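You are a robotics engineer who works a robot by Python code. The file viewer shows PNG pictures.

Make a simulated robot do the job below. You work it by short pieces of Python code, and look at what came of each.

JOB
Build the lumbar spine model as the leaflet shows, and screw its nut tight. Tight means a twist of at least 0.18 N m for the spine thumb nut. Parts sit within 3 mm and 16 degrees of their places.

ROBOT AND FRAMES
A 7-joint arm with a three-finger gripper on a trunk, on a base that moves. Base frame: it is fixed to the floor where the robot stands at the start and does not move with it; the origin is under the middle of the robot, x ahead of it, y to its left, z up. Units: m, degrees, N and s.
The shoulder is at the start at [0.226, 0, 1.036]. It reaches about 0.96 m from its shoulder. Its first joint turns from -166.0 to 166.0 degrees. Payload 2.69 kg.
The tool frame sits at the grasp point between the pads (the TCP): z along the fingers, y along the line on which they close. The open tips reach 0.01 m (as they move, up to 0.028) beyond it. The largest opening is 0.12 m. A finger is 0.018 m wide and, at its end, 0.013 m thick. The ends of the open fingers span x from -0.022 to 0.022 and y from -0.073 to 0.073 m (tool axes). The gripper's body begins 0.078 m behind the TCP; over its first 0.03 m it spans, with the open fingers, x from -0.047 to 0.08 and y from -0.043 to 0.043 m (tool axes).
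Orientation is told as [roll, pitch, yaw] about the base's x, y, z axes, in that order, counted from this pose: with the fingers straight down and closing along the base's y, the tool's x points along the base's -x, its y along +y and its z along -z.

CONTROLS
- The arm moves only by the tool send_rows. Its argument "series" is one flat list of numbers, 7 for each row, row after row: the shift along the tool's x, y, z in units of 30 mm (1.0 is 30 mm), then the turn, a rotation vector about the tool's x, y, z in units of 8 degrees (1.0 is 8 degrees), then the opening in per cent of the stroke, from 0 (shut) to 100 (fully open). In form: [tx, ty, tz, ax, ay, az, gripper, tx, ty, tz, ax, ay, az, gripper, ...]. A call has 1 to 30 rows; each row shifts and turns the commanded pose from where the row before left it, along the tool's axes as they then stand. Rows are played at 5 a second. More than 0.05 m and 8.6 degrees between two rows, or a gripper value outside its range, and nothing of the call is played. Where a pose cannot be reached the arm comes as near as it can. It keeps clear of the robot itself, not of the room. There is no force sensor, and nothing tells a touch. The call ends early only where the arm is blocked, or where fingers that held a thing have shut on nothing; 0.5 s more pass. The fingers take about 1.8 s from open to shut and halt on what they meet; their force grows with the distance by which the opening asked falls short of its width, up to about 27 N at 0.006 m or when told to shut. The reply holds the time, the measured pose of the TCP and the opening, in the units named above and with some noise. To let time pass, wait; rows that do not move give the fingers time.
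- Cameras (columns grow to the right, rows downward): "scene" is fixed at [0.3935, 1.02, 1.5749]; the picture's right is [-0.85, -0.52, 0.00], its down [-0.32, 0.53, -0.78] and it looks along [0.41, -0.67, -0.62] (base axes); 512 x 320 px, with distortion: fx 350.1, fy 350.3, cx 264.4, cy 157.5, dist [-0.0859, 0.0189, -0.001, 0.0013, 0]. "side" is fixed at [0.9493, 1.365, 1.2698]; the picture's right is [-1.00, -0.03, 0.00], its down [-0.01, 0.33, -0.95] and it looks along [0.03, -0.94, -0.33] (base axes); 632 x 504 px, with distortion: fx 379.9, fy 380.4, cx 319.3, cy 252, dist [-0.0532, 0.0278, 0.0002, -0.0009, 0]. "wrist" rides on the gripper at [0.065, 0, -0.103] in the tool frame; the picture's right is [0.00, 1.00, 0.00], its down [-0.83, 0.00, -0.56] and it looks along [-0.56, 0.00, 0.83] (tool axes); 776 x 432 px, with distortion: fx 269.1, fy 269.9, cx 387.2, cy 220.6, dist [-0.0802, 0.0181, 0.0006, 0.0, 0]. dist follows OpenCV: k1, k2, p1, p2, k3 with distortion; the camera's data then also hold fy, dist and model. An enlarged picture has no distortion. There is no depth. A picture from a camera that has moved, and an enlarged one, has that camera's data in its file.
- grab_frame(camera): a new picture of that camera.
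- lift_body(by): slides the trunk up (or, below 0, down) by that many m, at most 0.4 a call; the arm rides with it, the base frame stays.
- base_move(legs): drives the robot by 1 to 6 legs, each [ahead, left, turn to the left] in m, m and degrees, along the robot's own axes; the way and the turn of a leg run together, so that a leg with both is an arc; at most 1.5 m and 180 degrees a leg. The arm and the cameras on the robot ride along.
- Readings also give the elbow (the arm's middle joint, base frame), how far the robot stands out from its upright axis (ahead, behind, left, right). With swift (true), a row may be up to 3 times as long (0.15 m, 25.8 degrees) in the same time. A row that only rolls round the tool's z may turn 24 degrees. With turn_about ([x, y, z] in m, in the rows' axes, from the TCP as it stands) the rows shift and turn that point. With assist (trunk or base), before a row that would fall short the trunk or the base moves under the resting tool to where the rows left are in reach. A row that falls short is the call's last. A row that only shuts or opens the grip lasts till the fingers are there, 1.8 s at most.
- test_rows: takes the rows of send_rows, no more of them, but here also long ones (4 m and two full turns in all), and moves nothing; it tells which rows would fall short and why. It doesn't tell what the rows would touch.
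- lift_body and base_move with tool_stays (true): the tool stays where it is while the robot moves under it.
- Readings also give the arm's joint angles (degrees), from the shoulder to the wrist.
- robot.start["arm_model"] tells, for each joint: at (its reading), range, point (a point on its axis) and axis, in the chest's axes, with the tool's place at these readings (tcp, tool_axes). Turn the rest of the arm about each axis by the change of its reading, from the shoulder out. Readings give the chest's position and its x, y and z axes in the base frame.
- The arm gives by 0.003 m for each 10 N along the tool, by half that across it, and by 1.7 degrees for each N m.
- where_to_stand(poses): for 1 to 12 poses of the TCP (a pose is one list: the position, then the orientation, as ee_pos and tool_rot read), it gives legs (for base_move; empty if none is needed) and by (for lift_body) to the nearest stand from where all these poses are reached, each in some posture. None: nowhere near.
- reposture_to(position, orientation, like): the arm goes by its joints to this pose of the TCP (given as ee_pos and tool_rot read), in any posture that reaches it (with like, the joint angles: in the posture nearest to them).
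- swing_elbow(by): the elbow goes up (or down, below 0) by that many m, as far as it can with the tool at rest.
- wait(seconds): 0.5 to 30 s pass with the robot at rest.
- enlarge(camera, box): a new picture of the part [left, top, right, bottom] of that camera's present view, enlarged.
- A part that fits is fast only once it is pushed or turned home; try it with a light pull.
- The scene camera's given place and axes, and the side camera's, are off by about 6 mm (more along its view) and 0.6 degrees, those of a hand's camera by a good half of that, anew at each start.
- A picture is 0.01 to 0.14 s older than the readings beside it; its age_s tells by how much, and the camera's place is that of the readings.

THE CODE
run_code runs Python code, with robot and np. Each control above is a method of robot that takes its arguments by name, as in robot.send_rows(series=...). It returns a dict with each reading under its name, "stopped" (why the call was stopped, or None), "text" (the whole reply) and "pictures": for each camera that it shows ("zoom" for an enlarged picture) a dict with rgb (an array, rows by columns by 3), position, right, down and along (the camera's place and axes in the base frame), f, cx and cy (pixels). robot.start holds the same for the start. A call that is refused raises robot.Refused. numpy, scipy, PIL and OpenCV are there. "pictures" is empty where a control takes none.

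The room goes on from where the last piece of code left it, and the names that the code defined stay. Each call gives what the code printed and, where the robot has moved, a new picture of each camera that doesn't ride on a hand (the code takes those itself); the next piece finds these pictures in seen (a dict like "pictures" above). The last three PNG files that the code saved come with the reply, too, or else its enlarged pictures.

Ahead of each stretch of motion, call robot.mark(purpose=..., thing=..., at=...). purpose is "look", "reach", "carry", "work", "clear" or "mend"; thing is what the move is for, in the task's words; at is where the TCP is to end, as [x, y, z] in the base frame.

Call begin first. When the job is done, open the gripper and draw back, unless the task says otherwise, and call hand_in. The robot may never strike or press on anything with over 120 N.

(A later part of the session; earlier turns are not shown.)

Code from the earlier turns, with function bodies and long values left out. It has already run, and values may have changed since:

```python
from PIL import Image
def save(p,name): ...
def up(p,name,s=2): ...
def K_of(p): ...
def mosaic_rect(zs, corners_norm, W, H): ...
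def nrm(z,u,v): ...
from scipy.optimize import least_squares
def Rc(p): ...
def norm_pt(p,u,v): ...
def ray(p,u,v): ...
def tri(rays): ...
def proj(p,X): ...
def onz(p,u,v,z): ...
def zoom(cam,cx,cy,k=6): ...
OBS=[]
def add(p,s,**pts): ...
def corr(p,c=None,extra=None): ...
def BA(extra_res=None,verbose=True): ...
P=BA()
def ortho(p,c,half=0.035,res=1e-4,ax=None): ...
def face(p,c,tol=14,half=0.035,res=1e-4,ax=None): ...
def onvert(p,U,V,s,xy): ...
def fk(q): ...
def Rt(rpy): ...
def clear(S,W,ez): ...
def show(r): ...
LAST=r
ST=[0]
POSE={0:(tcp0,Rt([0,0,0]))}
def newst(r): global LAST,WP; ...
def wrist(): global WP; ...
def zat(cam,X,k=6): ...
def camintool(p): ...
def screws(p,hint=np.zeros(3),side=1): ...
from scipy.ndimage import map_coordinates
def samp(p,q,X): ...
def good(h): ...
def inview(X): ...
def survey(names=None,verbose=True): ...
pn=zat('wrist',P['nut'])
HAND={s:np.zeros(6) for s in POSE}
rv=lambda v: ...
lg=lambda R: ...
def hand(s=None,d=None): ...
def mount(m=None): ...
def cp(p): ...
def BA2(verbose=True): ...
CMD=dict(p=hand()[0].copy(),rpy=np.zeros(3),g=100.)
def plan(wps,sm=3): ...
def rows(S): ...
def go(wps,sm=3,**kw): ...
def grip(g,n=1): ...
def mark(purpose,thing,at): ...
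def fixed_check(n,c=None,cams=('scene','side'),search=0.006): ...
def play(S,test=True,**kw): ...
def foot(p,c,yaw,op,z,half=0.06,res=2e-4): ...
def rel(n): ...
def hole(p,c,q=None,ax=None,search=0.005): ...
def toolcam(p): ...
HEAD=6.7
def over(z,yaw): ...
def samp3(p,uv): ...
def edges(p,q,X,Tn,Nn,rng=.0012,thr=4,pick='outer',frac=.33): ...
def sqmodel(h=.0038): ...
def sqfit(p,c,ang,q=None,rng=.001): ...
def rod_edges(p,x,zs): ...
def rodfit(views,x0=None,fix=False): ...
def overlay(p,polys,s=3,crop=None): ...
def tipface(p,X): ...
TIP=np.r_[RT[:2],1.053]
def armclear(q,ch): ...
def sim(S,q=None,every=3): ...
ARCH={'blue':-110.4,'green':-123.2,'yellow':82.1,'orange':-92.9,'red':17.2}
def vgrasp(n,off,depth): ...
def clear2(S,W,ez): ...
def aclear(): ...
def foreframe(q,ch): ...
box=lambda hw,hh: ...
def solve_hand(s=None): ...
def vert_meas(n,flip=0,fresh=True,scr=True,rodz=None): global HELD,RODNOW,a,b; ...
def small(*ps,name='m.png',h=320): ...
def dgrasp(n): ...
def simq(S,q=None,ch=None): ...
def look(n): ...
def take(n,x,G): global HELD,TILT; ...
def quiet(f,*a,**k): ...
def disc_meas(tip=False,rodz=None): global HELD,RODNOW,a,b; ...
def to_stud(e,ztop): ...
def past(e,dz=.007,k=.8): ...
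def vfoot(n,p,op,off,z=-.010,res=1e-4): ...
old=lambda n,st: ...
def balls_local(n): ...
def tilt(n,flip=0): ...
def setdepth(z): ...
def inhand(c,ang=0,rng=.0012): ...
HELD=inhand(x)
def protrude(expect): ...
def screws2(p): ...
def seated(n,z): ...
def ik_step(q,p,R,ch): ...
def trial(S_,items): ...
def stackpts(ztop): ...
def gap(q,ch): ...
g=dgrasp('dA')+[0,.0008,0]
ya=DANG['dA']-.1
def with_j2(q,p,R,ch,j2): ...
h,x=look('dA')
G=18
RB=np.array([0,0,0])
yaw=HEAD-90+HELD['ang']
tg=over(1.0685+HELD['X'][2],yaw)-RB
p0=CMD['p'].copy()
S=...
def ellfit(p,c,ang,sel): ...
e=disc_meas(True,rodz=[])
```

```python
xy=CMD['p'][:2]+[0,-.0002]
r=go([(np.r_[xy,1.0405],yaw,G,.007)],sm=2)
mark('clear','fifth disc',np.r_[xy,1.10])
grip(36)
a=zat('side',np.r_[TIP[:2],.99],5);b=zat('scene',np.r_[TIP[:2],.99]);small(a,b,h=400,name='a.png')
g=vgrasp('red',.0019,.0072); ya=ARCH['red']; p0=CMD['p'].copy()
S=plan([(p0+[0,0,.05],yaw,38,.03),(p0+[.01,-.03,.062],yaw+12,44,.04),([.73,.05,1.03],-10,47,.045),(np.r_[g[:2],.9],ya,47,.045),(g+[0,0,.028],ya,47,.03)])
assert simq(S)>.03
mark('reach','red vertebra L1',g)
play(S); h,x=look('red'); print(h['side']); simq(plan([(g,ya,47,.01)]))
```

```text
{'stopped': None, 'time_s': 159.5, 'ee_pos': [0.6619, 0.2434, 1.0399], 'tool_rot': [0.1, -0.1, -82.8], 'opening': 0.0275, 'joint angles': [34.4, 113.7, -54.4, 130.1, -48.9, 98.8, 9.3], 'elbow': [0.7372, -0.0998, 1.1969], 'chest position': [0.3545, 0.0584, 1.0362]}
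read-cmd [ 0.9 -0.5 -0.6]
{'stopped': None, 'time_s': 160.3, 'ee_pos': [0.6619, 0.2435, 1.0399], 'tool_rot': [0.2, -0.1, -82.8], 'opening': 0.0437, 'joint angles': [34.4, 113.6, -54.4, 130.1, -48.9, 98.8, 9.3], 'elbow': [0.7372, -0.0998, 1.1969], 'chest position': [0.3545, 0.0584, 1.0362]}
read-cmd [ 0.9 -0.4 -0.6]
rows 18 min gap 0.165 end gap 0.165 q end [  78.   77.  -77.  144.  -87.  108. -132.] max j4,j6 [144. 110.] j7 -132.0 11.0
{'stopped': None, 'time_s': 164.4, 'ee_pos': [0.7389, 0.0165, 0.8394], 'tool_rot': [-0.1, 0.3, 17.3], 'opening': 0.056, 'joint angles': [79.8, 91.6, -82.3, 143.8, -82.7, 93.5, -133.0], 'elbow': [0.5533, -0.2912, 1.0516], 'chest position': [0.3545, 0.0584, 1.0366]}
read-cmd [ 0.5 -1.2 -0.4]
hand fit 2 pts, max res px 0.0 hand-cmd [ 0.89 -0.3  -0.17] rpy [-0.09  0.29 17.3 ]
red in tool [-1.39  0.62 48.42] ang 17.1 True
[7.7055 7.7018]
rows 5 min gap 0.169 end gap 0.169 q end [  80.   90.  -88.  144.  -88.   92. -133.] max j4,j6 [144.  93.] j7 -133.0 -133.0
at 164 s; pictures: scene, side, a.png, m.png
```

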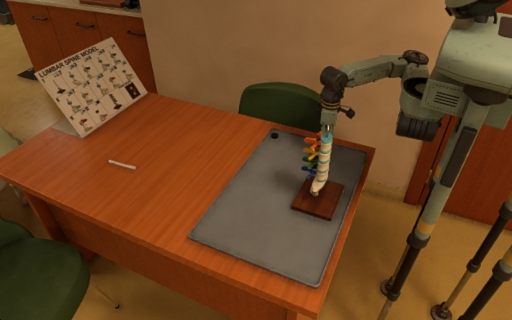

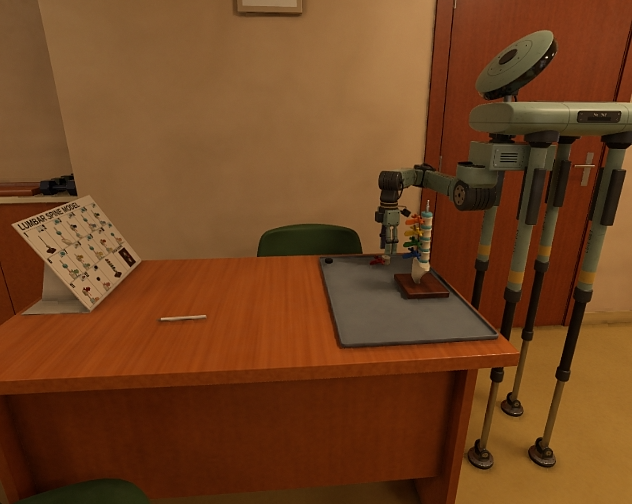

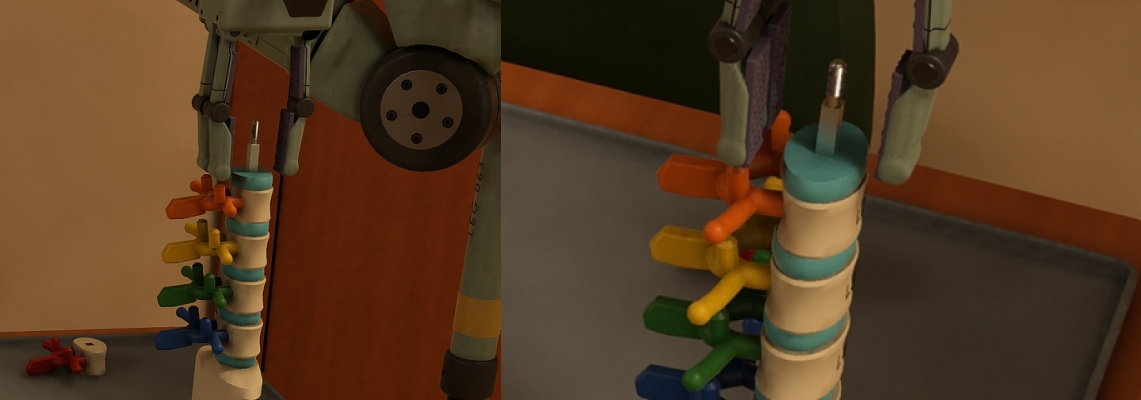

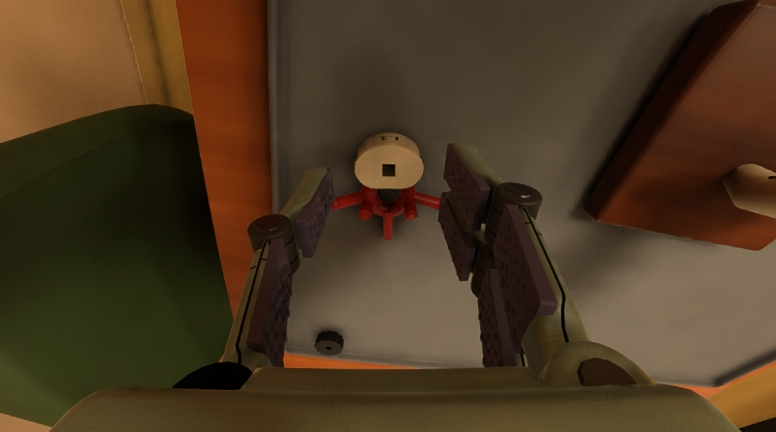

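```python
r=go([(g+hand()[1]@[.0006,.0003,.0002],[0,-.25,ya-.1],47,.01)],sm=2)
h,x=look('red'); print(h['side'])
assert good(h) and abs(x[0]+.0019)<.001 and abs(x[1])<.002
G=28; take('red',x,G)
assert abs(HELD['ang'])<3 and .037<LAST['opening']<.043
RB=np.array([.0001,-.0001,0])
yaw=HEAD+HELD['ang']; tg=over(1.053+.031+HELD['X'][2],yaw)-RB
mark('carry','red vertebra L1',np.r_[tg[:2],1.060])
p0=CMD['p'].copy()
S=plan([(p0+[0,0,.04],CMD['rpy'][2],G,.025),([.735,.06,1.04],[.1,0,9],G,.045),([.685,.18,1.113],yaw,G,.04),(tg+[0,0,.005],yaw,G,.025),(tg,yaw,G,.008)])
assert simq(S)>.03
play(S); e=vert_meas('red',rodz=np.linspace(1.02,1.03,10)); tilt('red'); small(a,HELD['p'])
```

```text
{'stopped': None, 'time_s': 165.5, 'ee_pos': [0.7376, 0.0177, 0.8119], 'tool_rot': [0.1, -0.2, 17.3], 'opening': 0.056, 'joint angles': [80.5, 89.8, -87.4, 144.6, -88.2, 91.5, -133.2], 'elbow': [0.5515, -0.2891, 1.0336], 'chest position': [0.3544, 0.0584, 1.0366]}
read-cmd [-0.1 -0.1  0.3]
hand fit 2 pts, max res px 0.0 hand-cmd [ 0.44 -0.85  0.43] rpy [ 0.09 -0.2  17.3 ]
red in tool [-2.25  0.6  20.84] ang 16.9 True
[7.7075 7.7193]
{'stopped': None, 'time_s': 166.8, 'ee_pos': [0.7379, 0.0178, 0.8118], 'tool_rot': [0.1, -0.2, 17.3], 'opening': 0.0409, 'joint angles': [80.4, 89.8, -87.5, 144.5, -88.2, 91.5, -133.2], 'elbow': [0.5515, -0.2891, 1.0336], 'chest position': [0.3545, 0.0584, 1.0366]}
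read-cmd [ 0.2 -0.   0.2]
in hand [-1.89  0.26 20.84] ang 0.3 side 7.73 28 0.1
rows 16 min gap 0.169 end gap 0.189 q end [ 29. 112. -46. 122. -46. 110. -76.] max j4,j6 [145. 111.] j7 -133.0 -76.0
{'stopped': None, 'time_s': 170.3, 'ee_pos': [0.6582, 0.2443, 1.1046], 'tool_rot': [0.0, -0.1, 7.2], 'opening': 0.0409, 'joint angles': [33.2, 117.0, -48.0, 122.0, -43.4, 105.4, -81.3], 'elbow': [0.7285, -0.0903, 1.2198], 'chest position': [0.3546, 0.0585, 1.0363]}
read-cmd [ 0.2  0.8 -0.2]
hand fit 0 pts, max res px None hand-cmd [ 0.21  0.82 -0.24] rpy [ 0.  -0.1  7.2]
hand fit 8 pts, max res px 0.15 hand-cmd [0.29 0.01 0.32] rpy [-0.07 -0.17  7.23]
in hand [-1.92  0.26 20.84] ang 0.31 side 7.74 28 0.09
ball - predicted [ 0.07 -0.15 -0.15] 0.04 (25, 0.21, np.float64(4.71)) (25, 0.09, np.float64(4.68)) heading 6.91
rod [0.6599 0.2441] -tip [-0.05  0.21] side 6.91 [(20, 0.05), (20, 0.12)]
hole - tip [ 0.28  0.1  31.26]
  ball 1 [ 0.07 -0.02 -0.16] (25, 0.21, np.float64(4.71))
  ball -1 [ 0.05 -0.01  0.06] (25, 0.13, np.float64(4.71))
part roll, pitch [-0.17  0.1 ]
at 170 s; pictures: scene, side, m.png
```

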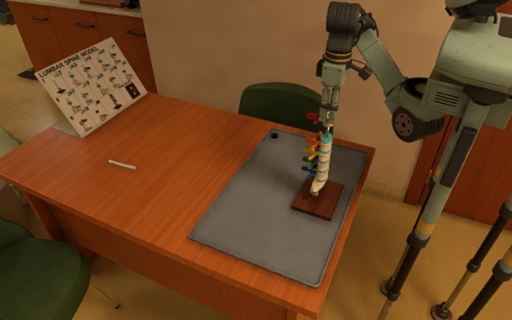

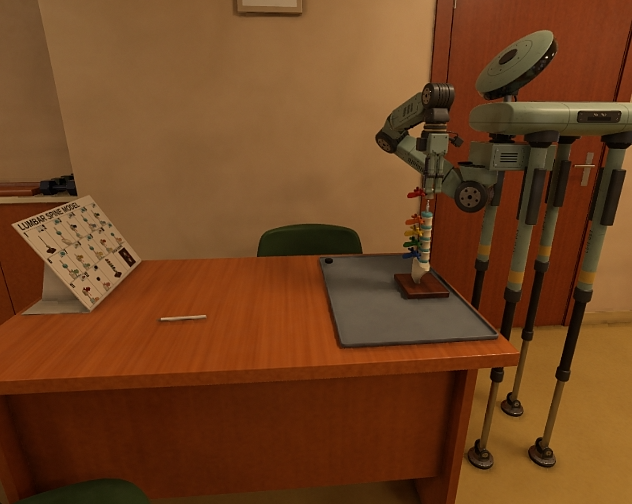

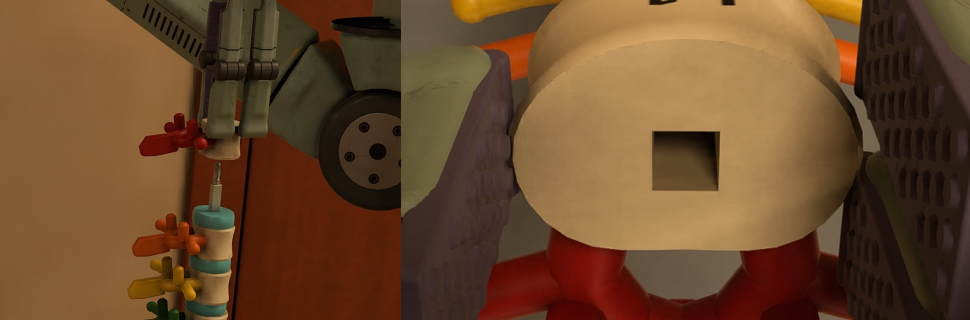

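```python
yaw=CMD['rpy']+[0,0,-.15]
to_stud(e,.0102); e=vert_meas('red',rodz=[])
assert abs(e[:2]).max()<.0014 and abs(e[2]-.0102)<.0012
past(e-[0,.0001,0],.009); e=vert_meas('red',rodz=[])
assert e[2]<.003
r=go([(CMD['p']-[e[0]*.6,e[1]*.6,e[2]+1.053-1.0398],yaw,G,.005)],sm=2)
mark('clear','red vertebra L1',np.r_[CMD['p'][:2],1.10])
grip(47)
for n,z in (('blue',.896),('green',.932),('yellow',.968),('orange',1.004),('red',1.04)): seated(n,z)
a=zat('side',np.r_[TIP[:2],.97],5);b=zat('scene',np.r_[TIP[:2],.99]);small(a,b,h=400,name='a.png')
ns=zat('side',P['nut']);nc=zat('scene',P['nut'])
circ=lambda c,r,n=36:np.array(c)+r*np.c_[np.cos(np.arange(n)*2*np.pi/n),np.sin(np.arange(n)*2*np.pi/n),np.zeros(n)]
polys=[circ(P['nut'],.014),circ(P['nut']-[0,0,.012],.014),circ(P['nut']-[0,0,.015],.009)]
print(P['nut'],P['dA'])
Image.fromarray(np.hstack([overlay(dict(p,rgb=np.uint8(255*(p['rgb']/255)**.6)),polys,8,320) for p in(ns,nc)])).save('b.png')
```

```text
{'stopped': None, 'time_s': 171.9, 'ee_pos': [0.6577, 0.2438, 1.0841], 'tool_rot': [0.1, 0.0, 7.2], 'opening': 0.0409, 'joint angles': [33.4, 115.4, -49.6, 125.0, -45.0, 103.4, -80.6], 'elbow': [0.7331, -0.0932, 1.2124], 'chest position': [0.3545, 0.0584, 1.0367]}
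read-cmd [-0.   0.4  0.3]
hand fit 0 pts, max res px None hand-cmd [-0.01  0.41  0.32] rpy [0.1 0.  7.2]
hand fit 8 pts, max res px 0.18 hand-cmd [0.23 0.32 0.31] rpy [0.08 0.01 7.2 ]
in hand [-1.91  0.26 20.84] ang 0.24 side 7.74 28 0.08
ball - predicted [0.05 0.37 0.03] 0.14 (25, 0.28, np.float64(4.7)) (25, 0.1, np.float64(4.67)) heading 6.96
hole - tip [-0.13  0.35 10.19]
{'stopped': None, 'time_s': 173.2, 'ee_pos': [0.6579, 0.2439, 1.0744], 'tool_rot': [0.1, 0.1, 7.1], 'opening': 0.0409, 'joint angles': [33.5, 114.7, -50.3, 126.2, -45.7, 102.6, -80.4], 'elbow': [0.7351, -0.0941, 1.2058], 'chest position': [0.3545, 0.0584, 1.0367]}
read-cmd [ 0.1  0.7 -0.4]
hand fit 0 pts, max res px None hand-cmd [ 0.08  0.72 -0.38] rpy [0.1 0.1 7.1]
hand fit 8 pts, max res px 0.19 hand-cmd [-0.09  0.27  0.45] rpy [0.1  0.08 7.11]
in hand [-1.91  0.26 20.84] ang 0.21 side 7.74 28 0.07
ball - predicted [0.18 0.44 0.07] 0.07 (25, 0.22, np.float64(4.7)) (25, 0.16, np.float64(4.44)) heading 6.9
hole - tip [-0.39  0.1   1.33]
{'stopped': None, 'time_s': 174.3, 'ee_pos': [0.6585, 0.243, 1.0601], 'tool_rot': [0.0, 0.0, 7.1], 'opening': 0.0409, 'joint angles': [33.7, 113.6, -51.6, 128.1, -47.1, 101.4, -80.0], 'elbow': [0.7366, -0.0964, 1.1977], 'chest position': [0.3545, 0.0584, 1.0367]}
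read-cmd [ 0.5 -0.1 -0.2]
{'stopped': None, 'time_s': 175.1, 'ee_pos': [0.6585, 0.243, 1.0602], 'tool_rot': [0.0, 0.0, 7.1], 'opening': 0.0569, 'joint angles': [33.7, 113.6, -51.6, 128.1, -47.1, 101.4, -80.0], 'elbow': [0.7366, -0.0964, 1.1977], 'chest position': [0.3545, 0.0584, 1.0367]}
read-cmd [ 0.5 -0.1 -0.1]
blue top z 0.8958 heading 7.4 radius err -0.13 fit 0.56
green top z 0.9318 heading 6.4 radius err 0.1 fit 0.63
yellow top z 0.9674 heading 6.4 radius err 0.28 fit 0.38
orange top z 1.0031 heading 7.4 radius err -0.18 fit 0.83
red top z 1.0386 heading 6.7 radius err -0.46 fit 0.8
[0.9534 0.02   0.7805] [0.8875 0.5338 0.7753]
at 175 s; pictures: scene, side, a.png, b.png
```

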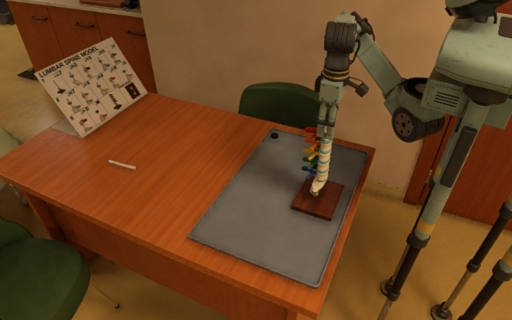

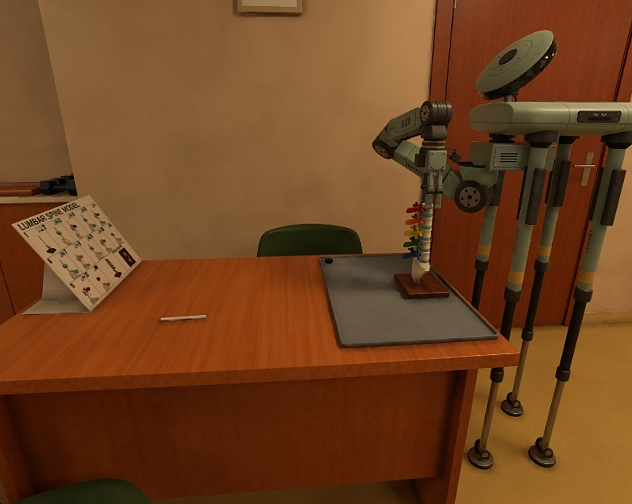

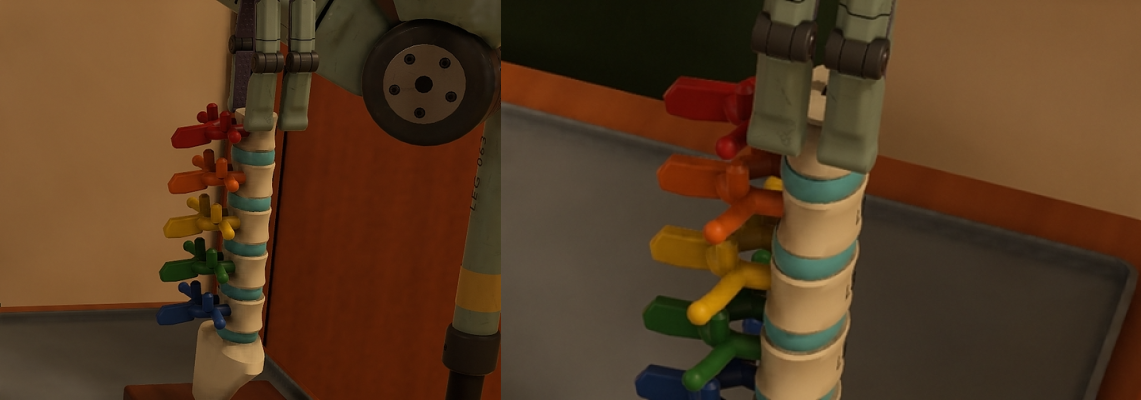

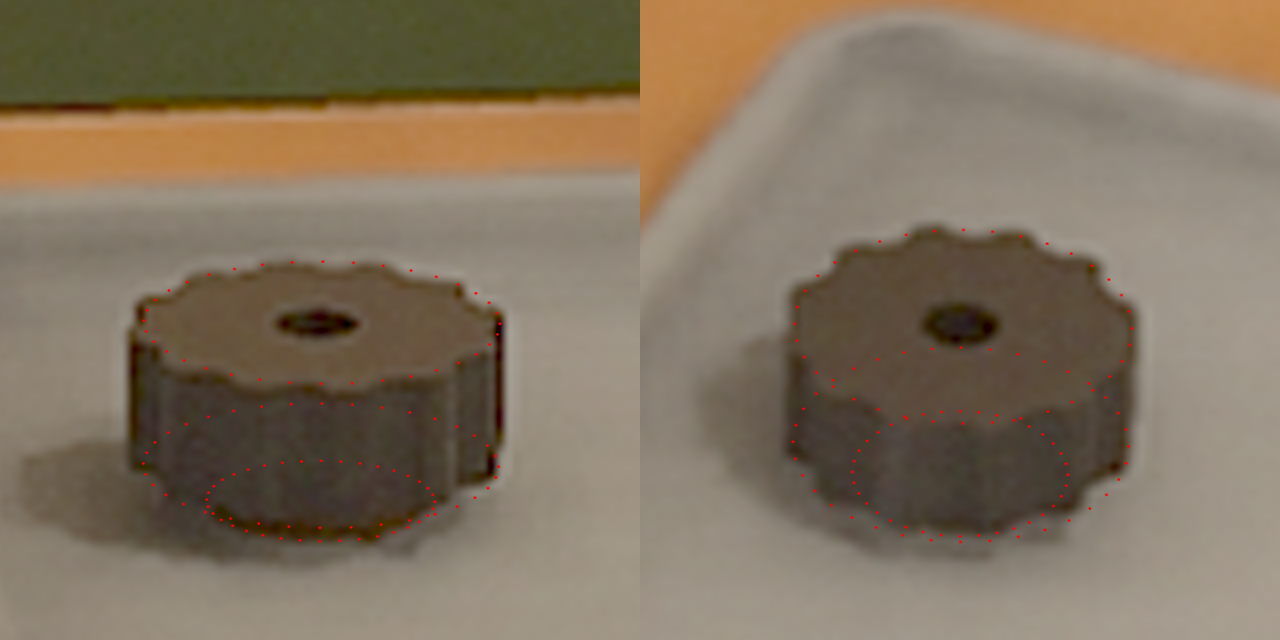

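```python
nc=zat('scene',P['nut'],4)
Image.fromarray(np.vstack([np.hstack([foot(p,P['nut'],y,.040,.771,.05,3e-4) for y in(20,-10,-35,-60)]) for p in(nc,pn)])).save('a.png')
```

```text
at 175 s; pictures: a.png
```

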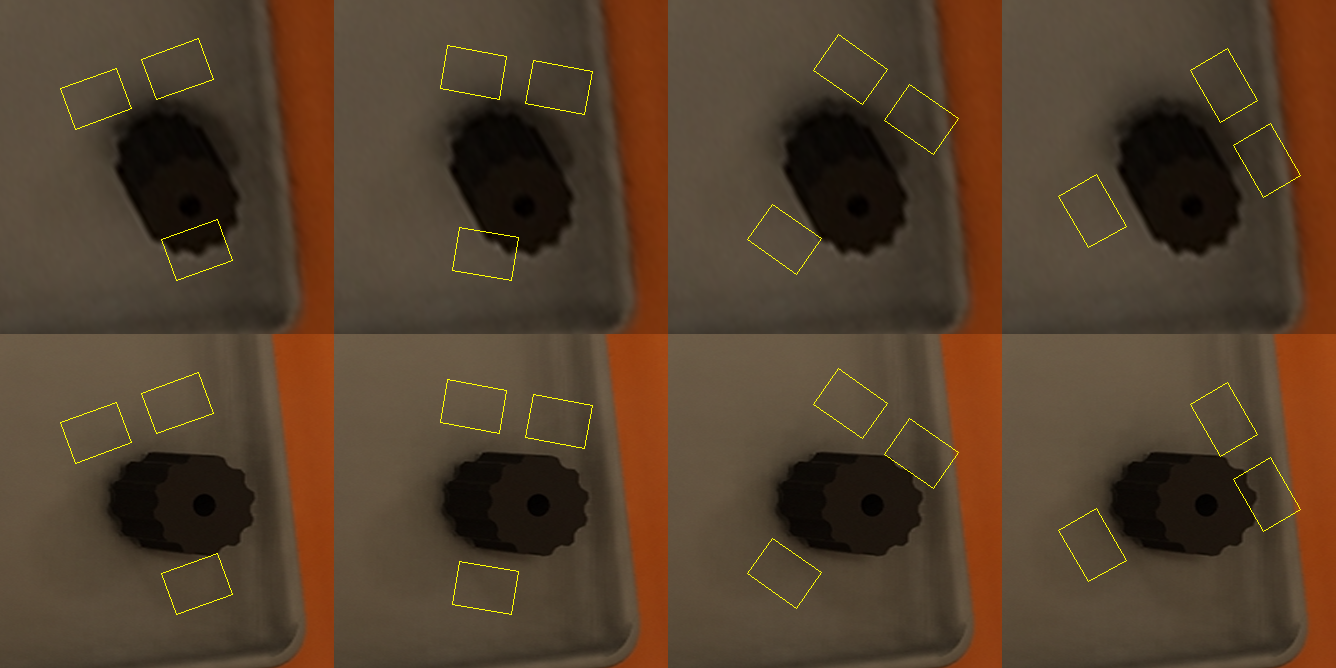

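```python
OBST=stackpts(1.04)
g=P['nut']+[0,0,.0195]; ya=15; p0=CMD['p'].copy()
S=plan([(p0+[0,0,.034],yaw,47,.018),(p0+[.03,-.025,.045],[0,0,8],42,.035),([.91,.05,1.0],ya,36,.045),(np.r_[g[:2],.88],ya,36,.045),(g+[0,0,.028],ya,36,.03)])
assert simq(S)>.03
mark('reach','spine thumb nut',g)
play(S); w=wrist(); solve_hand()
def circfit(p,c,q=None,rad=.003,pick='max',rng=.002,sel=None):
    q=cp(p) if q is None else q; an=np.radians(np.arange(0,360,10) if sel is None else sel); N=np.c_[np.cos(an),np.sin(an),0*an];T=np.c_[-N[:,1],N[:,0],0*an]; best=None
    f=lambda x:np.array(c)+[x[0],x[1],0]+N*(rad+x[2])
    for x in np.array([[0,0,0],[.0015,0,0],[-.0015,0,0],[0,.0015,0],[0,-.0015,0]]):
        for it in range(3):
            uv,un,ok=edges(p,q,f(x),T,N,rng if it==0 else .0006,thr=1.5,pick=pick)
            if ok.sum()<8: break
            s=least_squares(lambda x:np.r_[((proj(q,f(x))-uv)*un).sum(1)[ok],x[2]/.0001],x,loss='cauchy',f_scale=.4,x_scale=1e-3);x=s.x
        else:
            sc=np.exp(-(s.fun[:-1]/.5)**2).sum()/len(an)
            if best is None or sc>best[0]: best=(sc,x)
    sc,x=best; X=np.array(c)+[x[0],x[1],0]; return dict(X=X,r=(rad+x[2])*1000,score=round(sc,2),uv=proj(q,X)[0],p=p)
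def nut_tool(c):
    t,R=hand(); p=zat('wrist',t+R@c); h=circfit(p,c,toolcam(p)); print('nut in tool',(h['X']*1000).round(2),'r',round(h['r'],2),h['score']); return h
def bright(p): return dict(p,rgb=np.uint8(255*(p['rgb']/255)**.6))
t,R=hand(); h=nut_tool((P['nut']-t)@R); small(w,bright(h['p']),h=432)
```

```text
rows 17 min gap 0.183 end gap 0.204 q end [  56.   86.  -83.  104.  -93.   98. -148.] max j4,j6 [128. 110.] j7 -148.0 -78.0
{'stopped': None, 'time_s': 179.0, 'ee_pos': [0.9542, 0.0202, 0.8274], 'tool_rot': [-0.4, 0.0, 15.0], 'opening': 0.0437, 'joint angles': [55.9, 92.6, -88.1, 103.4, -87.3, 91.5, -147.4], 'elbow': [0.6862, -0.2208, 1.051], 'chest position': [0.3546, 0.0571, 1.0355]}
read-cmd [ 0.8  0.2 -0.6]
hand fit 0 pts, max res px None hand-cmd [ 0.75  0.19 -0.61] rpy [-0.4  0.  15. ]
nut in tool [ 0.65  0.24 46.89] r 3.28 0.87
at 179 s; pictures: scene, side, m.png
```

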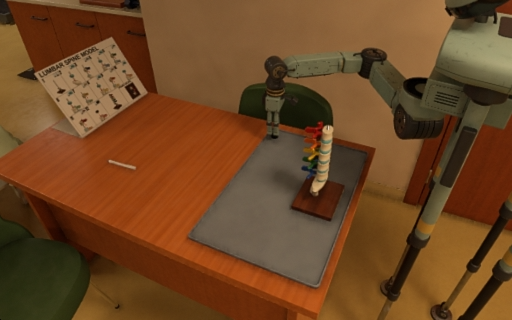

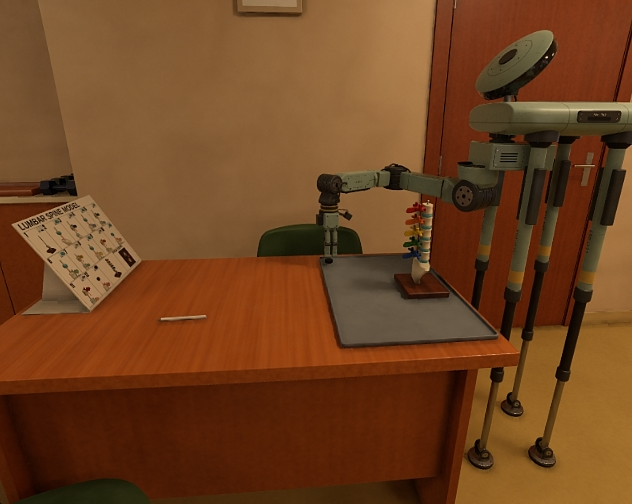

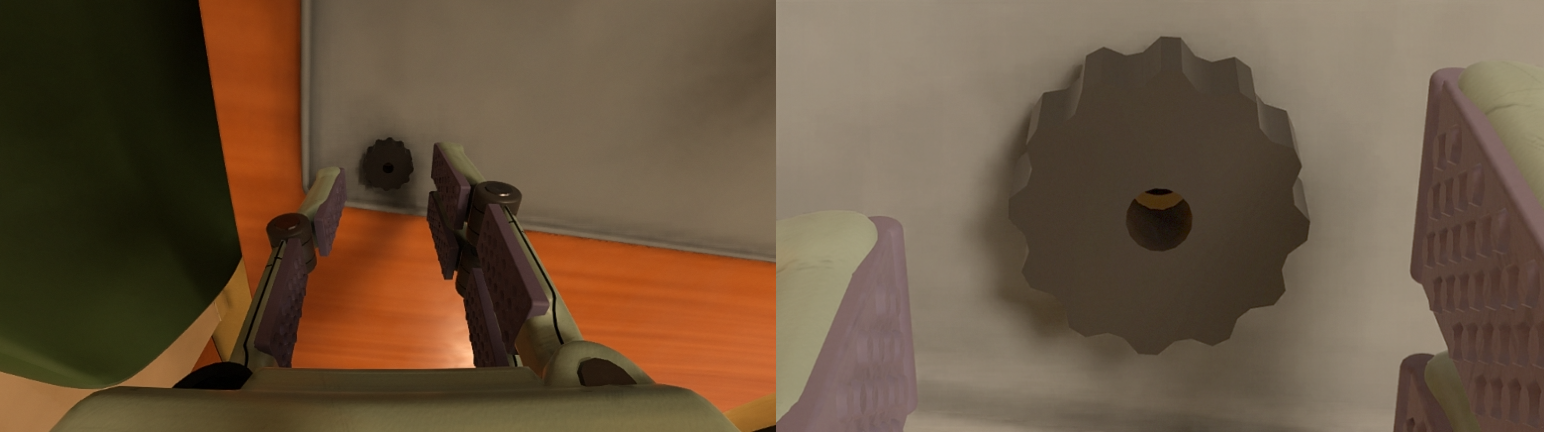

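```python
ya=10.5
r=go([(g+R@[.0005,.0001,-.0004],[.3,0,ya],35,.01)],sm=2); solve_hand()
t,R=hand(); h=nut_tool((P['nut']-t)@R); assert abs(h['X'][:2]).max()<.0015
G=16; grip(G)
HELD=nut_tool(h['X']); small(bright(HELD['p']),bright(zat('side',P['nut'])),h=432,name='a.png')
```

```text
{'stopped': None, 'time_s': 180.1, 'ee_pos': [0.9543, 0.0212, 0.8032], 'tool_rot': [0.0, 0.3, 10.8], 'opening': 0.0437, 'joint angles': [55.9, 90.7, -90.5, 103.4, -89.3, 89.6, -143.3], 'elbow': [0.6869, -0.2223, 1.0398], 'chest position': [0.3547, 0.0571, 1.0354]}
read-cmd [1.4 1.2 2.8]
hand fit 0 pts, max res px None hand-cmd [1.36 1.22 2.79] rpy [ 0.   0.3 10.8]
nut in tool [-0.81 -0.88 22.7 ] r 3.36 0.79
{'stopped': None, 'time_s': 181.1, 'ee_pos': [0.9542, 0.0213, 0.803], 'tool_rot': [0.0, 0.3, 10.8], 'opening': 0.0289, 'joint angles': [55.9, 90.7, -90.5, 103.4, -89.3, 89.6, -143.2], 'elbow': [0.6869, -0.2223, 1.0398], 'chest position': [0.3547, 0.0571, 1.0354]}
read-cmd [1.3 1.3 2.6]
nut in tool [-1.12 -0.03 22.7 ] r 3.37 0.77
at 181 s; pictures: scene, side, a.png
```

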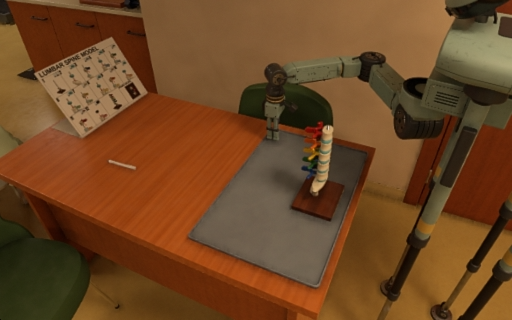

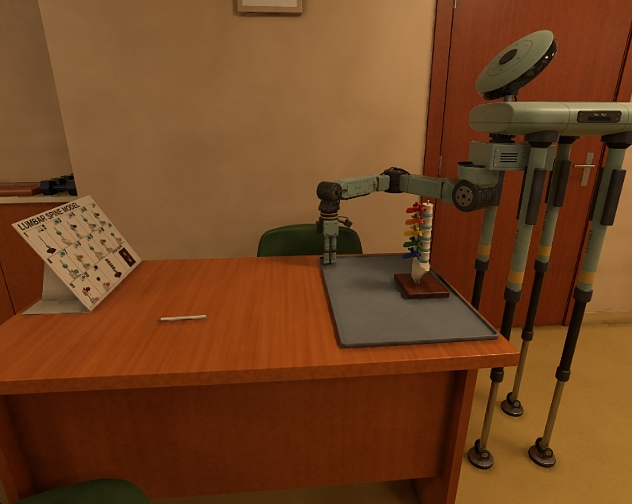

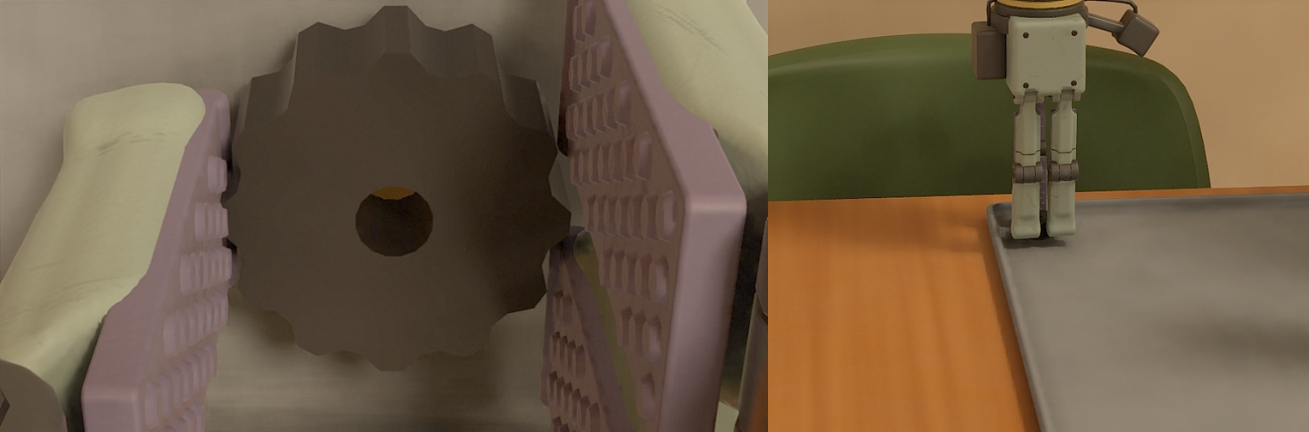

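```python
def hand_screws(flip=0):
    POSE[ST[0]]=((np.array(LAST['ee_pos'])+2*CMD['p'])/3,POSE[ST[0]][1]); HAND[ST[0]]=np.zeros(6); t,R=hand()
    for c in('side','scene'):
        p=zat(c,t+R@[0,-.043 if flip else .043,-.11])
        for k,uv in (screws2(p) if flip else screws(p)).items(): OBS.append((p,'T'+k,*uv))
    solve_hand()
hand_screws(); t,R=hand(); HELD=nut_tool(np.r_[0,0,t[2]-P['nut'][2]]); small(bright(HELD['p']),h=200)
```

```text
hand fit 8 pts, max res px 0.43 hand-cmd [0.7  1.06 0.76] rpy [ 0.05  0.25 10.75]
nut in tool [-0.09 -0.04 20.66] r 3.31 0.77
at 181 s; pictures: m.png
```

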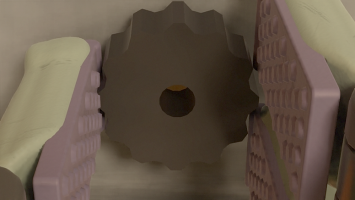

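```python
yaw=80; tg=over(1.053+.02+HELD['X'][2],yaw)-[.0002,.0001,0]; p0=CMD['p'].copy()
mark('carry','spine thumb nut',np.r_[tg[:2],1.087])
S=plan([(p0+[-.003,.003,.04],[0,0,14],G,.025),([.86,.09,1.03],55,G,.045),([.72,.195,1.108],76,G,.04),(tg+[0,0,.005],yaw,G,.025),(tg,yaw,G,.008)])
assert simq(S)>.03
r=play(S); print(r['text']); POSE[ST[0]]=((np.array(LAST['ee_pos'])+2*CMD['p'])/3,POSE[ST[0]][1]); w=wrist()
HELD=nut_tool(HELD['X']); t,R=hand(); Xn=t+R@HELD['X']
a=zat('side',P['top']);b=zat('scene',P['top'])
nutpolys=lambda X:[circ(X,.0148),circ(X,.0033,12),circ(X-[0,0,.011],.0148),circ(X-[0,0,.015],.009)]
Image.fromarray(np.hstack([overlay(bright(p),nutpolys(Xn),5,350) for p in(a,b)])).save('b.png'); small(w,h=432)
```

```text
rows 18 min gap 0.181 end gap 0.181 q end [  29.  112.  -48.  123.  -46.  108. -150.] max j4,j6 [123. 110.] j7 -169.0 -143.0
{'stopped': None, 'time_s': 185.2, 'ee_pos': [0.6598, 0.2441, 1.0937], 'tool_rot': [-0.1, 0.0, 80.1], 'opening': 0.0289, 'joint angles': [31.2, 113.7, -48.2, 123.6, -45.6, 106.6, -151.8], 'elbow': [0.7417, -0.0841, 1.2054], 'chest position': [0.3553, 0.0586, 1.0369]}
read-cmd [0.1 0.4 0. ]
time_s: 185.2
ee_pos: [0.6598, 0.2441, 1.0937]
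tool_rot: [-0.1, 0.0, 80.1]
opening: 0.0289
joint angles: [31.2, 113.7, -48.2, 123.6, -45.6, 106.6, -151.8]
elbow: [0.7417, -0.0841, 1.2054]
joints allow a turn about the tool's z of: [330.0, -20.0]
trunk travel left (down, up): [-0.613, 0.0]
robot x, y, heading: [0.2245, 0.057, -0.2]
stands out: [0.589, 0.306, 0.306, 0.306]
chest position: [0.3553, 0.0586, 1.0369]
chest axes: [[1.0, -0.0006, 0.0], [0.0006, 1.0, 0.0], [0.0, 0.0, 1.0]]
nut in tool [-0.1   0.   20.66] r 3.31 0.81
at 185 s; pictures: scene, side, b.png, m.png
```

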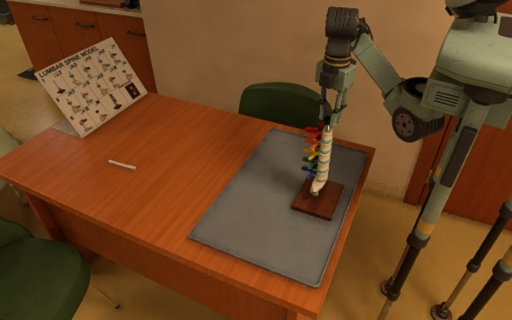

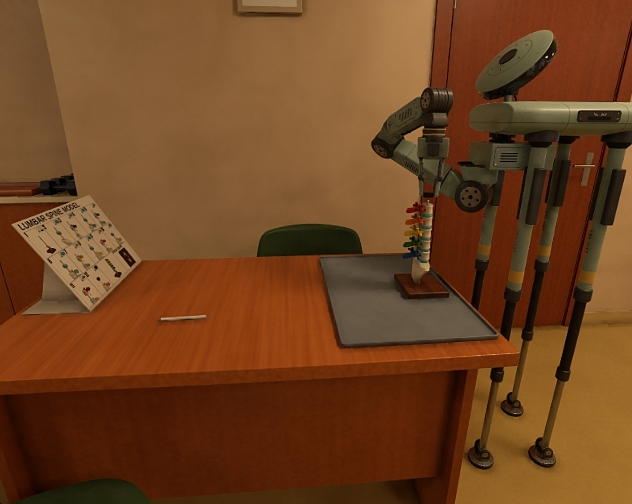

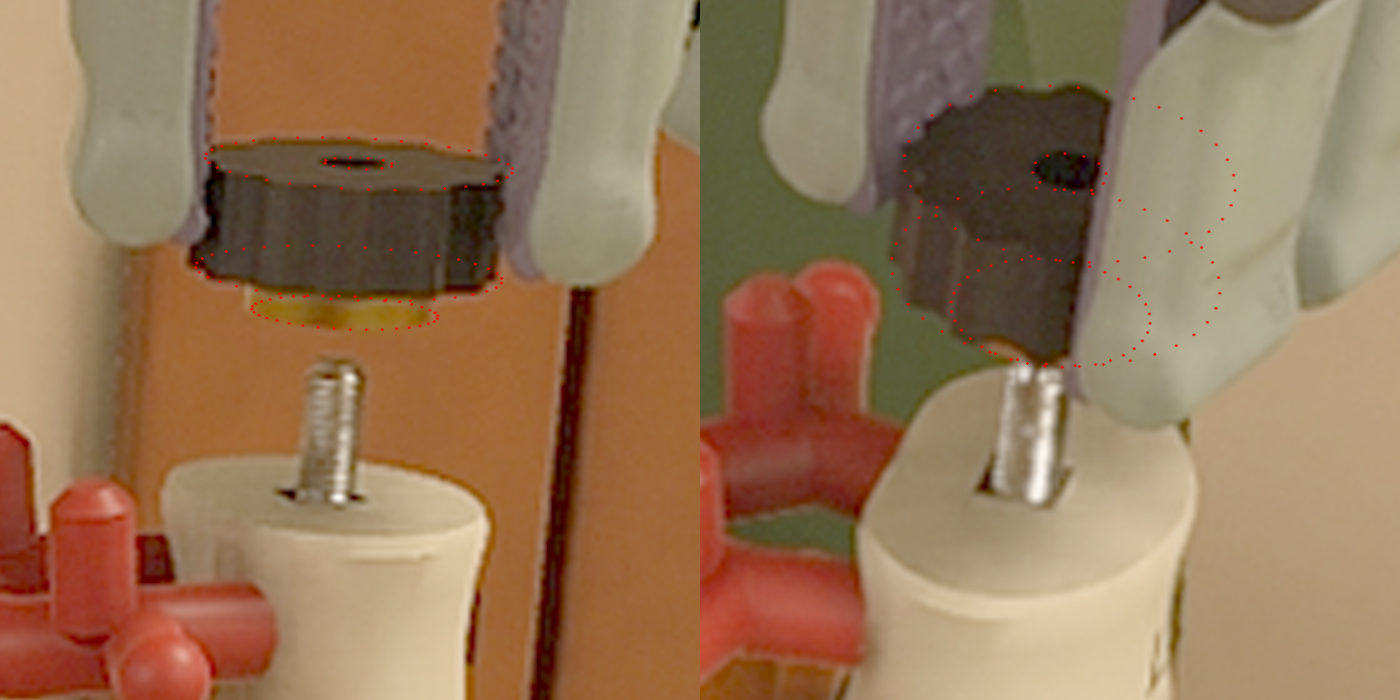

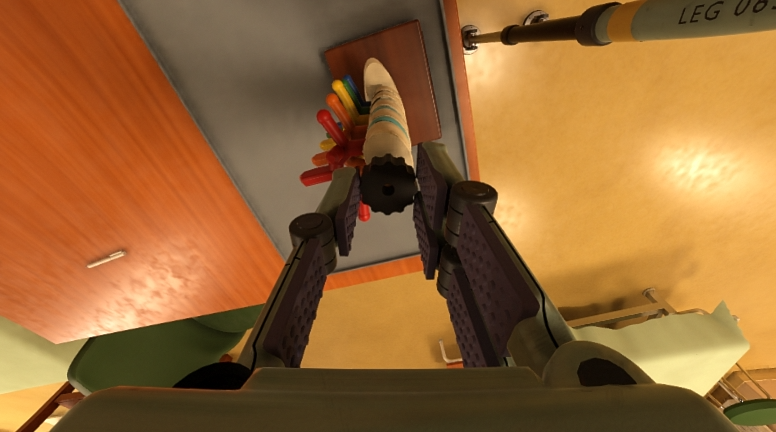

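```python
def nutfix(X0,cams=('side','scene'),pic='m.png'):
    rs=[];ps=[]
    for c in cams:
        p=zat(c,P['top']); ps.append(p); q=cp(p); g=p['rgb'].astype(np.float32).sum(2); best=None; B=Rc(q)[:,:2]
        inn=np.vstack([circ(X0,r_,16) for r_ in(.001,.002,.0027)]); out=np.vstack([circ(X0,r_,16) for r_ in(.004,.005,.006)]); ui,uo=proj(q,inn),proj(q,out)
        for du in np.arange(-4,4.01,.125):
            dv=np.arange(-4,4.01,.125)
            f=lambda u:map_coordinates(g,[u[None,:,1]+dv[:,None],u[None,:,0]+du+0*dv[:,None]],order=1)
            fo=f(uo); ref=np.median(fo,axis=1,keepdims=True); sc=(np.minimum(fo,ref).mean(1)-np.minimum(f(ui),ref).mean(1))/(ref[:,0]+10)
            if best is None or sc.max()>best[0]: best=(sc.max(),du,dv[sc.argmax()])
        rs.append(ray(q,*(proj(q,X0)[0]+best[1:])))
    X,er=tri(rs); print('nut top - tip',((X-P['top'])*1000).round(2),round(er[0]*1000,2))
    Image.fromarray(np.hstack([overlay(bright(p),nutpolys(X),4,220) for p in ps])).save(pic); return X-P['top']
e=nutfix(Xn,pic='a.png'); assert abs(e[:2]).max()<.0012
p0=CMD['p']-[e[0],e[1]-.0001,0]
r=go([(p0-[0,0,.002],yaw,G,.002),(p0-[0,0,e[2]-.0125],yaw,G,.0015)],sm=1)
HELD2=nut_tool(HELD['X']); e=nutfix(P['top']+[0,0,.0128])
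```

```text
nut top - tip [ 0.31 -0.5  19.91] 0.01
{'stopped': None, 'time_s': 186.6, 'ee_pos': [0.6591, 0.2451, 1.0869], 'tool_rot': [-0.1, -0.1, 80.1], 'opening': 0.0289, 'joint angles': [31.1, 113.2, -49.0, 124.6, -46.3, 105.8, -151.4], 'elbow': [0.7441, -0.0848, 1.1974], 'chest position': [0.3553, 0.0586, 1.0369]}
read-cmd [-0.3  0.8  0.6]
nut in tool [-0.11  0.01 20.66] r 3.31 0.83
nut top - tip [-0.15  1.19 12.37] 0.05
at 187 s; pictures: scene, side, a.png, m.png
```

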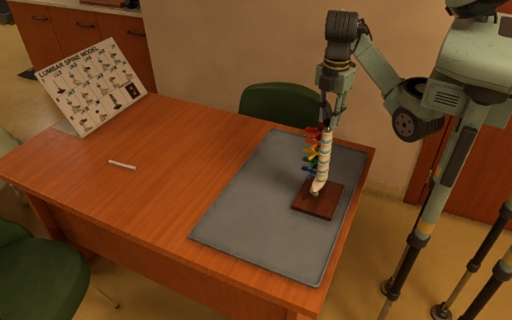

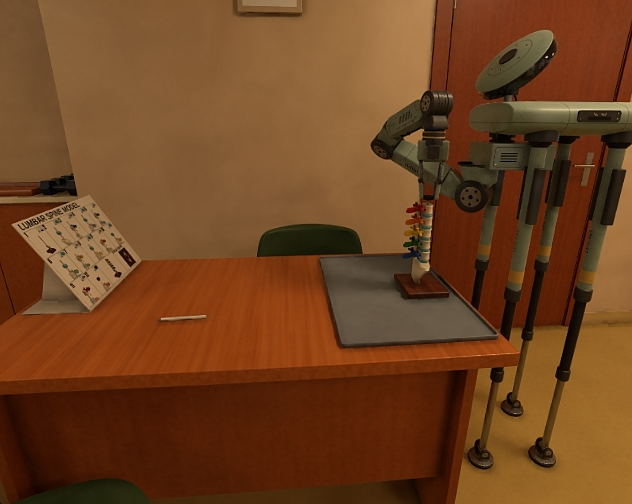

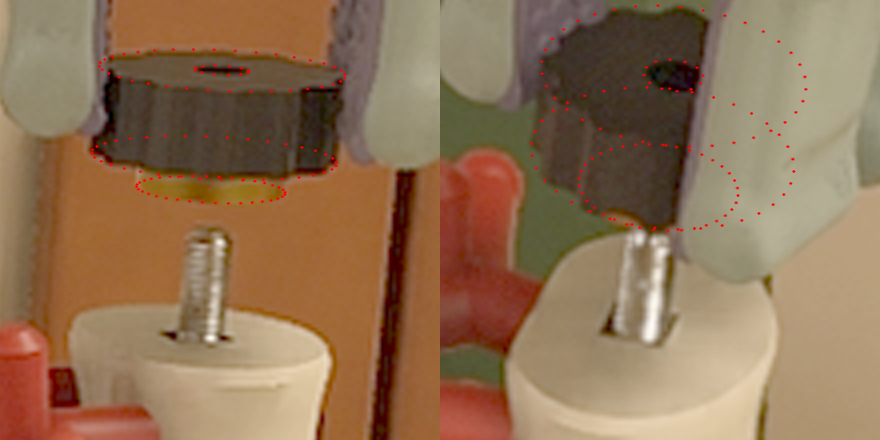

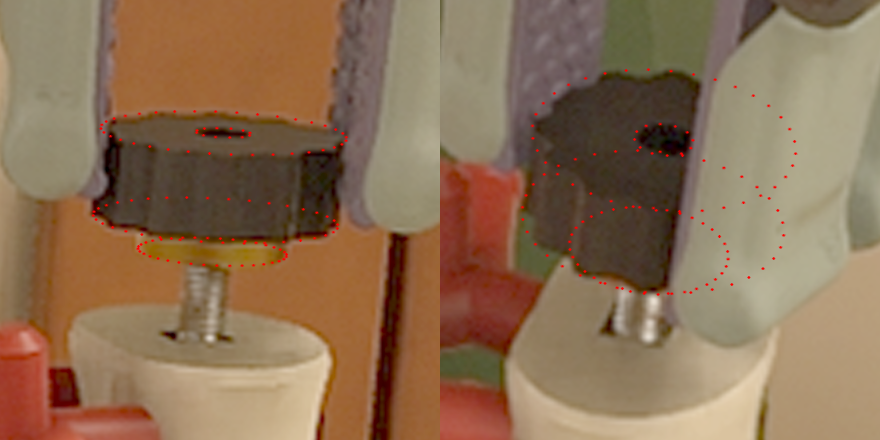

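```python
p0=CMD['p']-[e[0]*.8,e[1]*.75,0]
r=go([(p0-[0,0,.0005],yaw,G,.0012),(p0-[0,0,.0025],yaw,G,.001)],sm=1)
HELD2=nut_tool(HELD['X']); e=nutfix(P['top']+[0,0,.011]); print('commanded',(CMD['p'][2]-HELD['X'][2]-P['top'][2])*1000)
```

```text
{'stopped': None, 'time_s': 187.5, 'ee_pos': [0.6604, 0.2429, 1.0831], 'tool_rot': [-0.1, -0.1, 80.1], 'opening': 0.0289, 'joint angles': [31.2, 112.9, -49.1, 125.0, -46.5, 105.8, -151.5], 'elbow': [0.7455, -0.086, 1.1994], 'chest position': [0.3553, 0.0586, 1.0369]}
read-cmd [ 0.9 -0.5 -0.7]
nut in tool [-0.11  0.01 20.66] r 3.31 0.85
nut top - tip [ 0.3  -0.02  9.78] 0.03
commanded 10.031122025020878
at 188 s; pictures: scene, side, m.png
```

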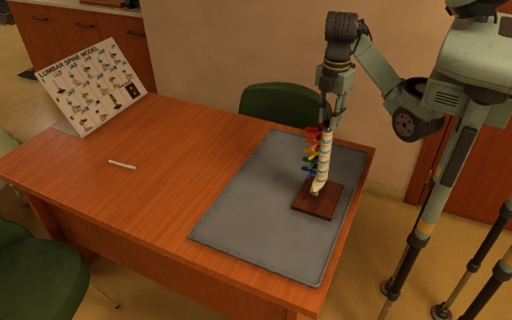

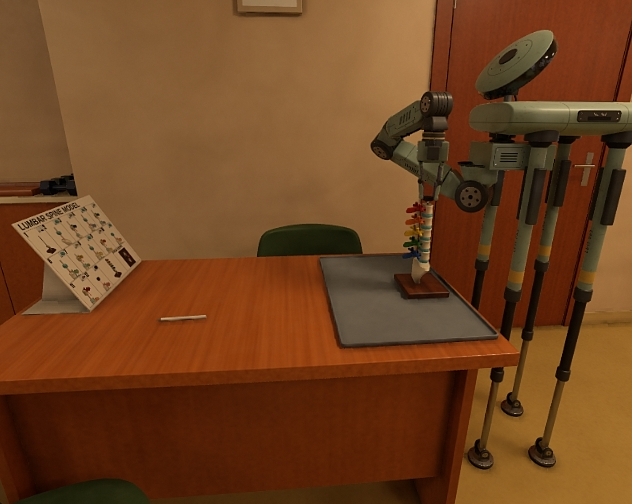

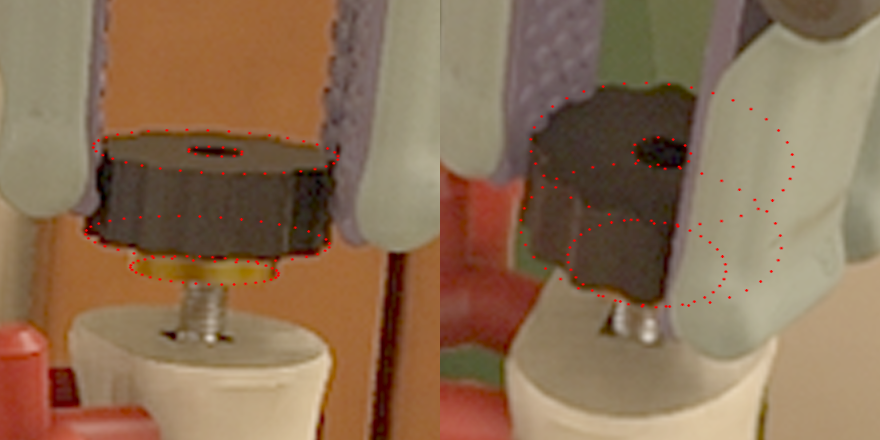

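```python
for i in range(3):
    r=go([(CMD['p']-[e[0]*.5,e[1]*.5,.0025],yaw,G,.0013)],sm=1); zc=CMD['p'][2]-HELD['X'][2]-P['top'][2]
    HELD2=nut_tool(HELD['X']); e=nutfix(P['top']+[0,0,zc+.0008]); print('commanded',zc*1000)
    if e[2]-zc>.0007: break
```

```text
{'stopped': None, 'time_s': 188.4, 'ee_pos': [0.6607, 0.2435, 1.0812], 'tool_rot': [-0.1, -0.1, 80.1], 'opening': 0.0289, 'joint angles': [31.3, 112.7, -49.3, 125.3, -46.7, 105.6, -151.4], 'elbow': [0.7428, -0.09, 1.1949], 'chest position': [0.3552, 0.0586, 1.0369]}
read-cmd [ 1.4  0.1 -0.1]
nut in tool [-0.1   0.02 20.66] r 3.31 0.83
nut top - tip [ 0.27 -0.06  7.13] 0.07
commanded 7.531122025020931
{'stopped': None, 'time_s': 189.0, 'ee_pos': [0.6591, 0.2438, 1.08], 'tool_rot': [0.0, -0.1, 80.1], 'opening': 0.0289, 'joint angles': [31.2, 112.5, -49.4, 125.5, -46.8, 105.4, -151.3], 'elbow': [0.7428, -0.09, 1.1949], 'chest position': [0.3551, 0.0586, 1.037]}
read-cmd [-0.1  0.4  1.2]
nut in tool [-0.01 -0.01 20.66] r 3.3 0.85
nut top - tip [0.01 0.37 5.71] 0.01
commanded 5.031122025020984
{'stopped': None, 'time_s': 189.5, 'ee_pos': [0.659, 0.2438, 1.0799], 'tool_rot': [-0.1, -0.1, 80.1], 'opening': 0.0289, 'joint angles': [31.2, 112.5, -49.4, 125.5, -46.8, 105.4, -151.3], 'elbow': [0.7456, -0.0904, 1.1948], 'chest position': [0.355, 0.0585, 1.037]}
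read-cmd [-0.2  0.5  3.6]
nut in tool [-0.01 -0.02 20.66] r 3.3 0.86
nut top - tip [-0.27  0.38  5.58] 0.2
commanded 2.5311220250210376
at 190 s; pictures: scene, side, m.png
```

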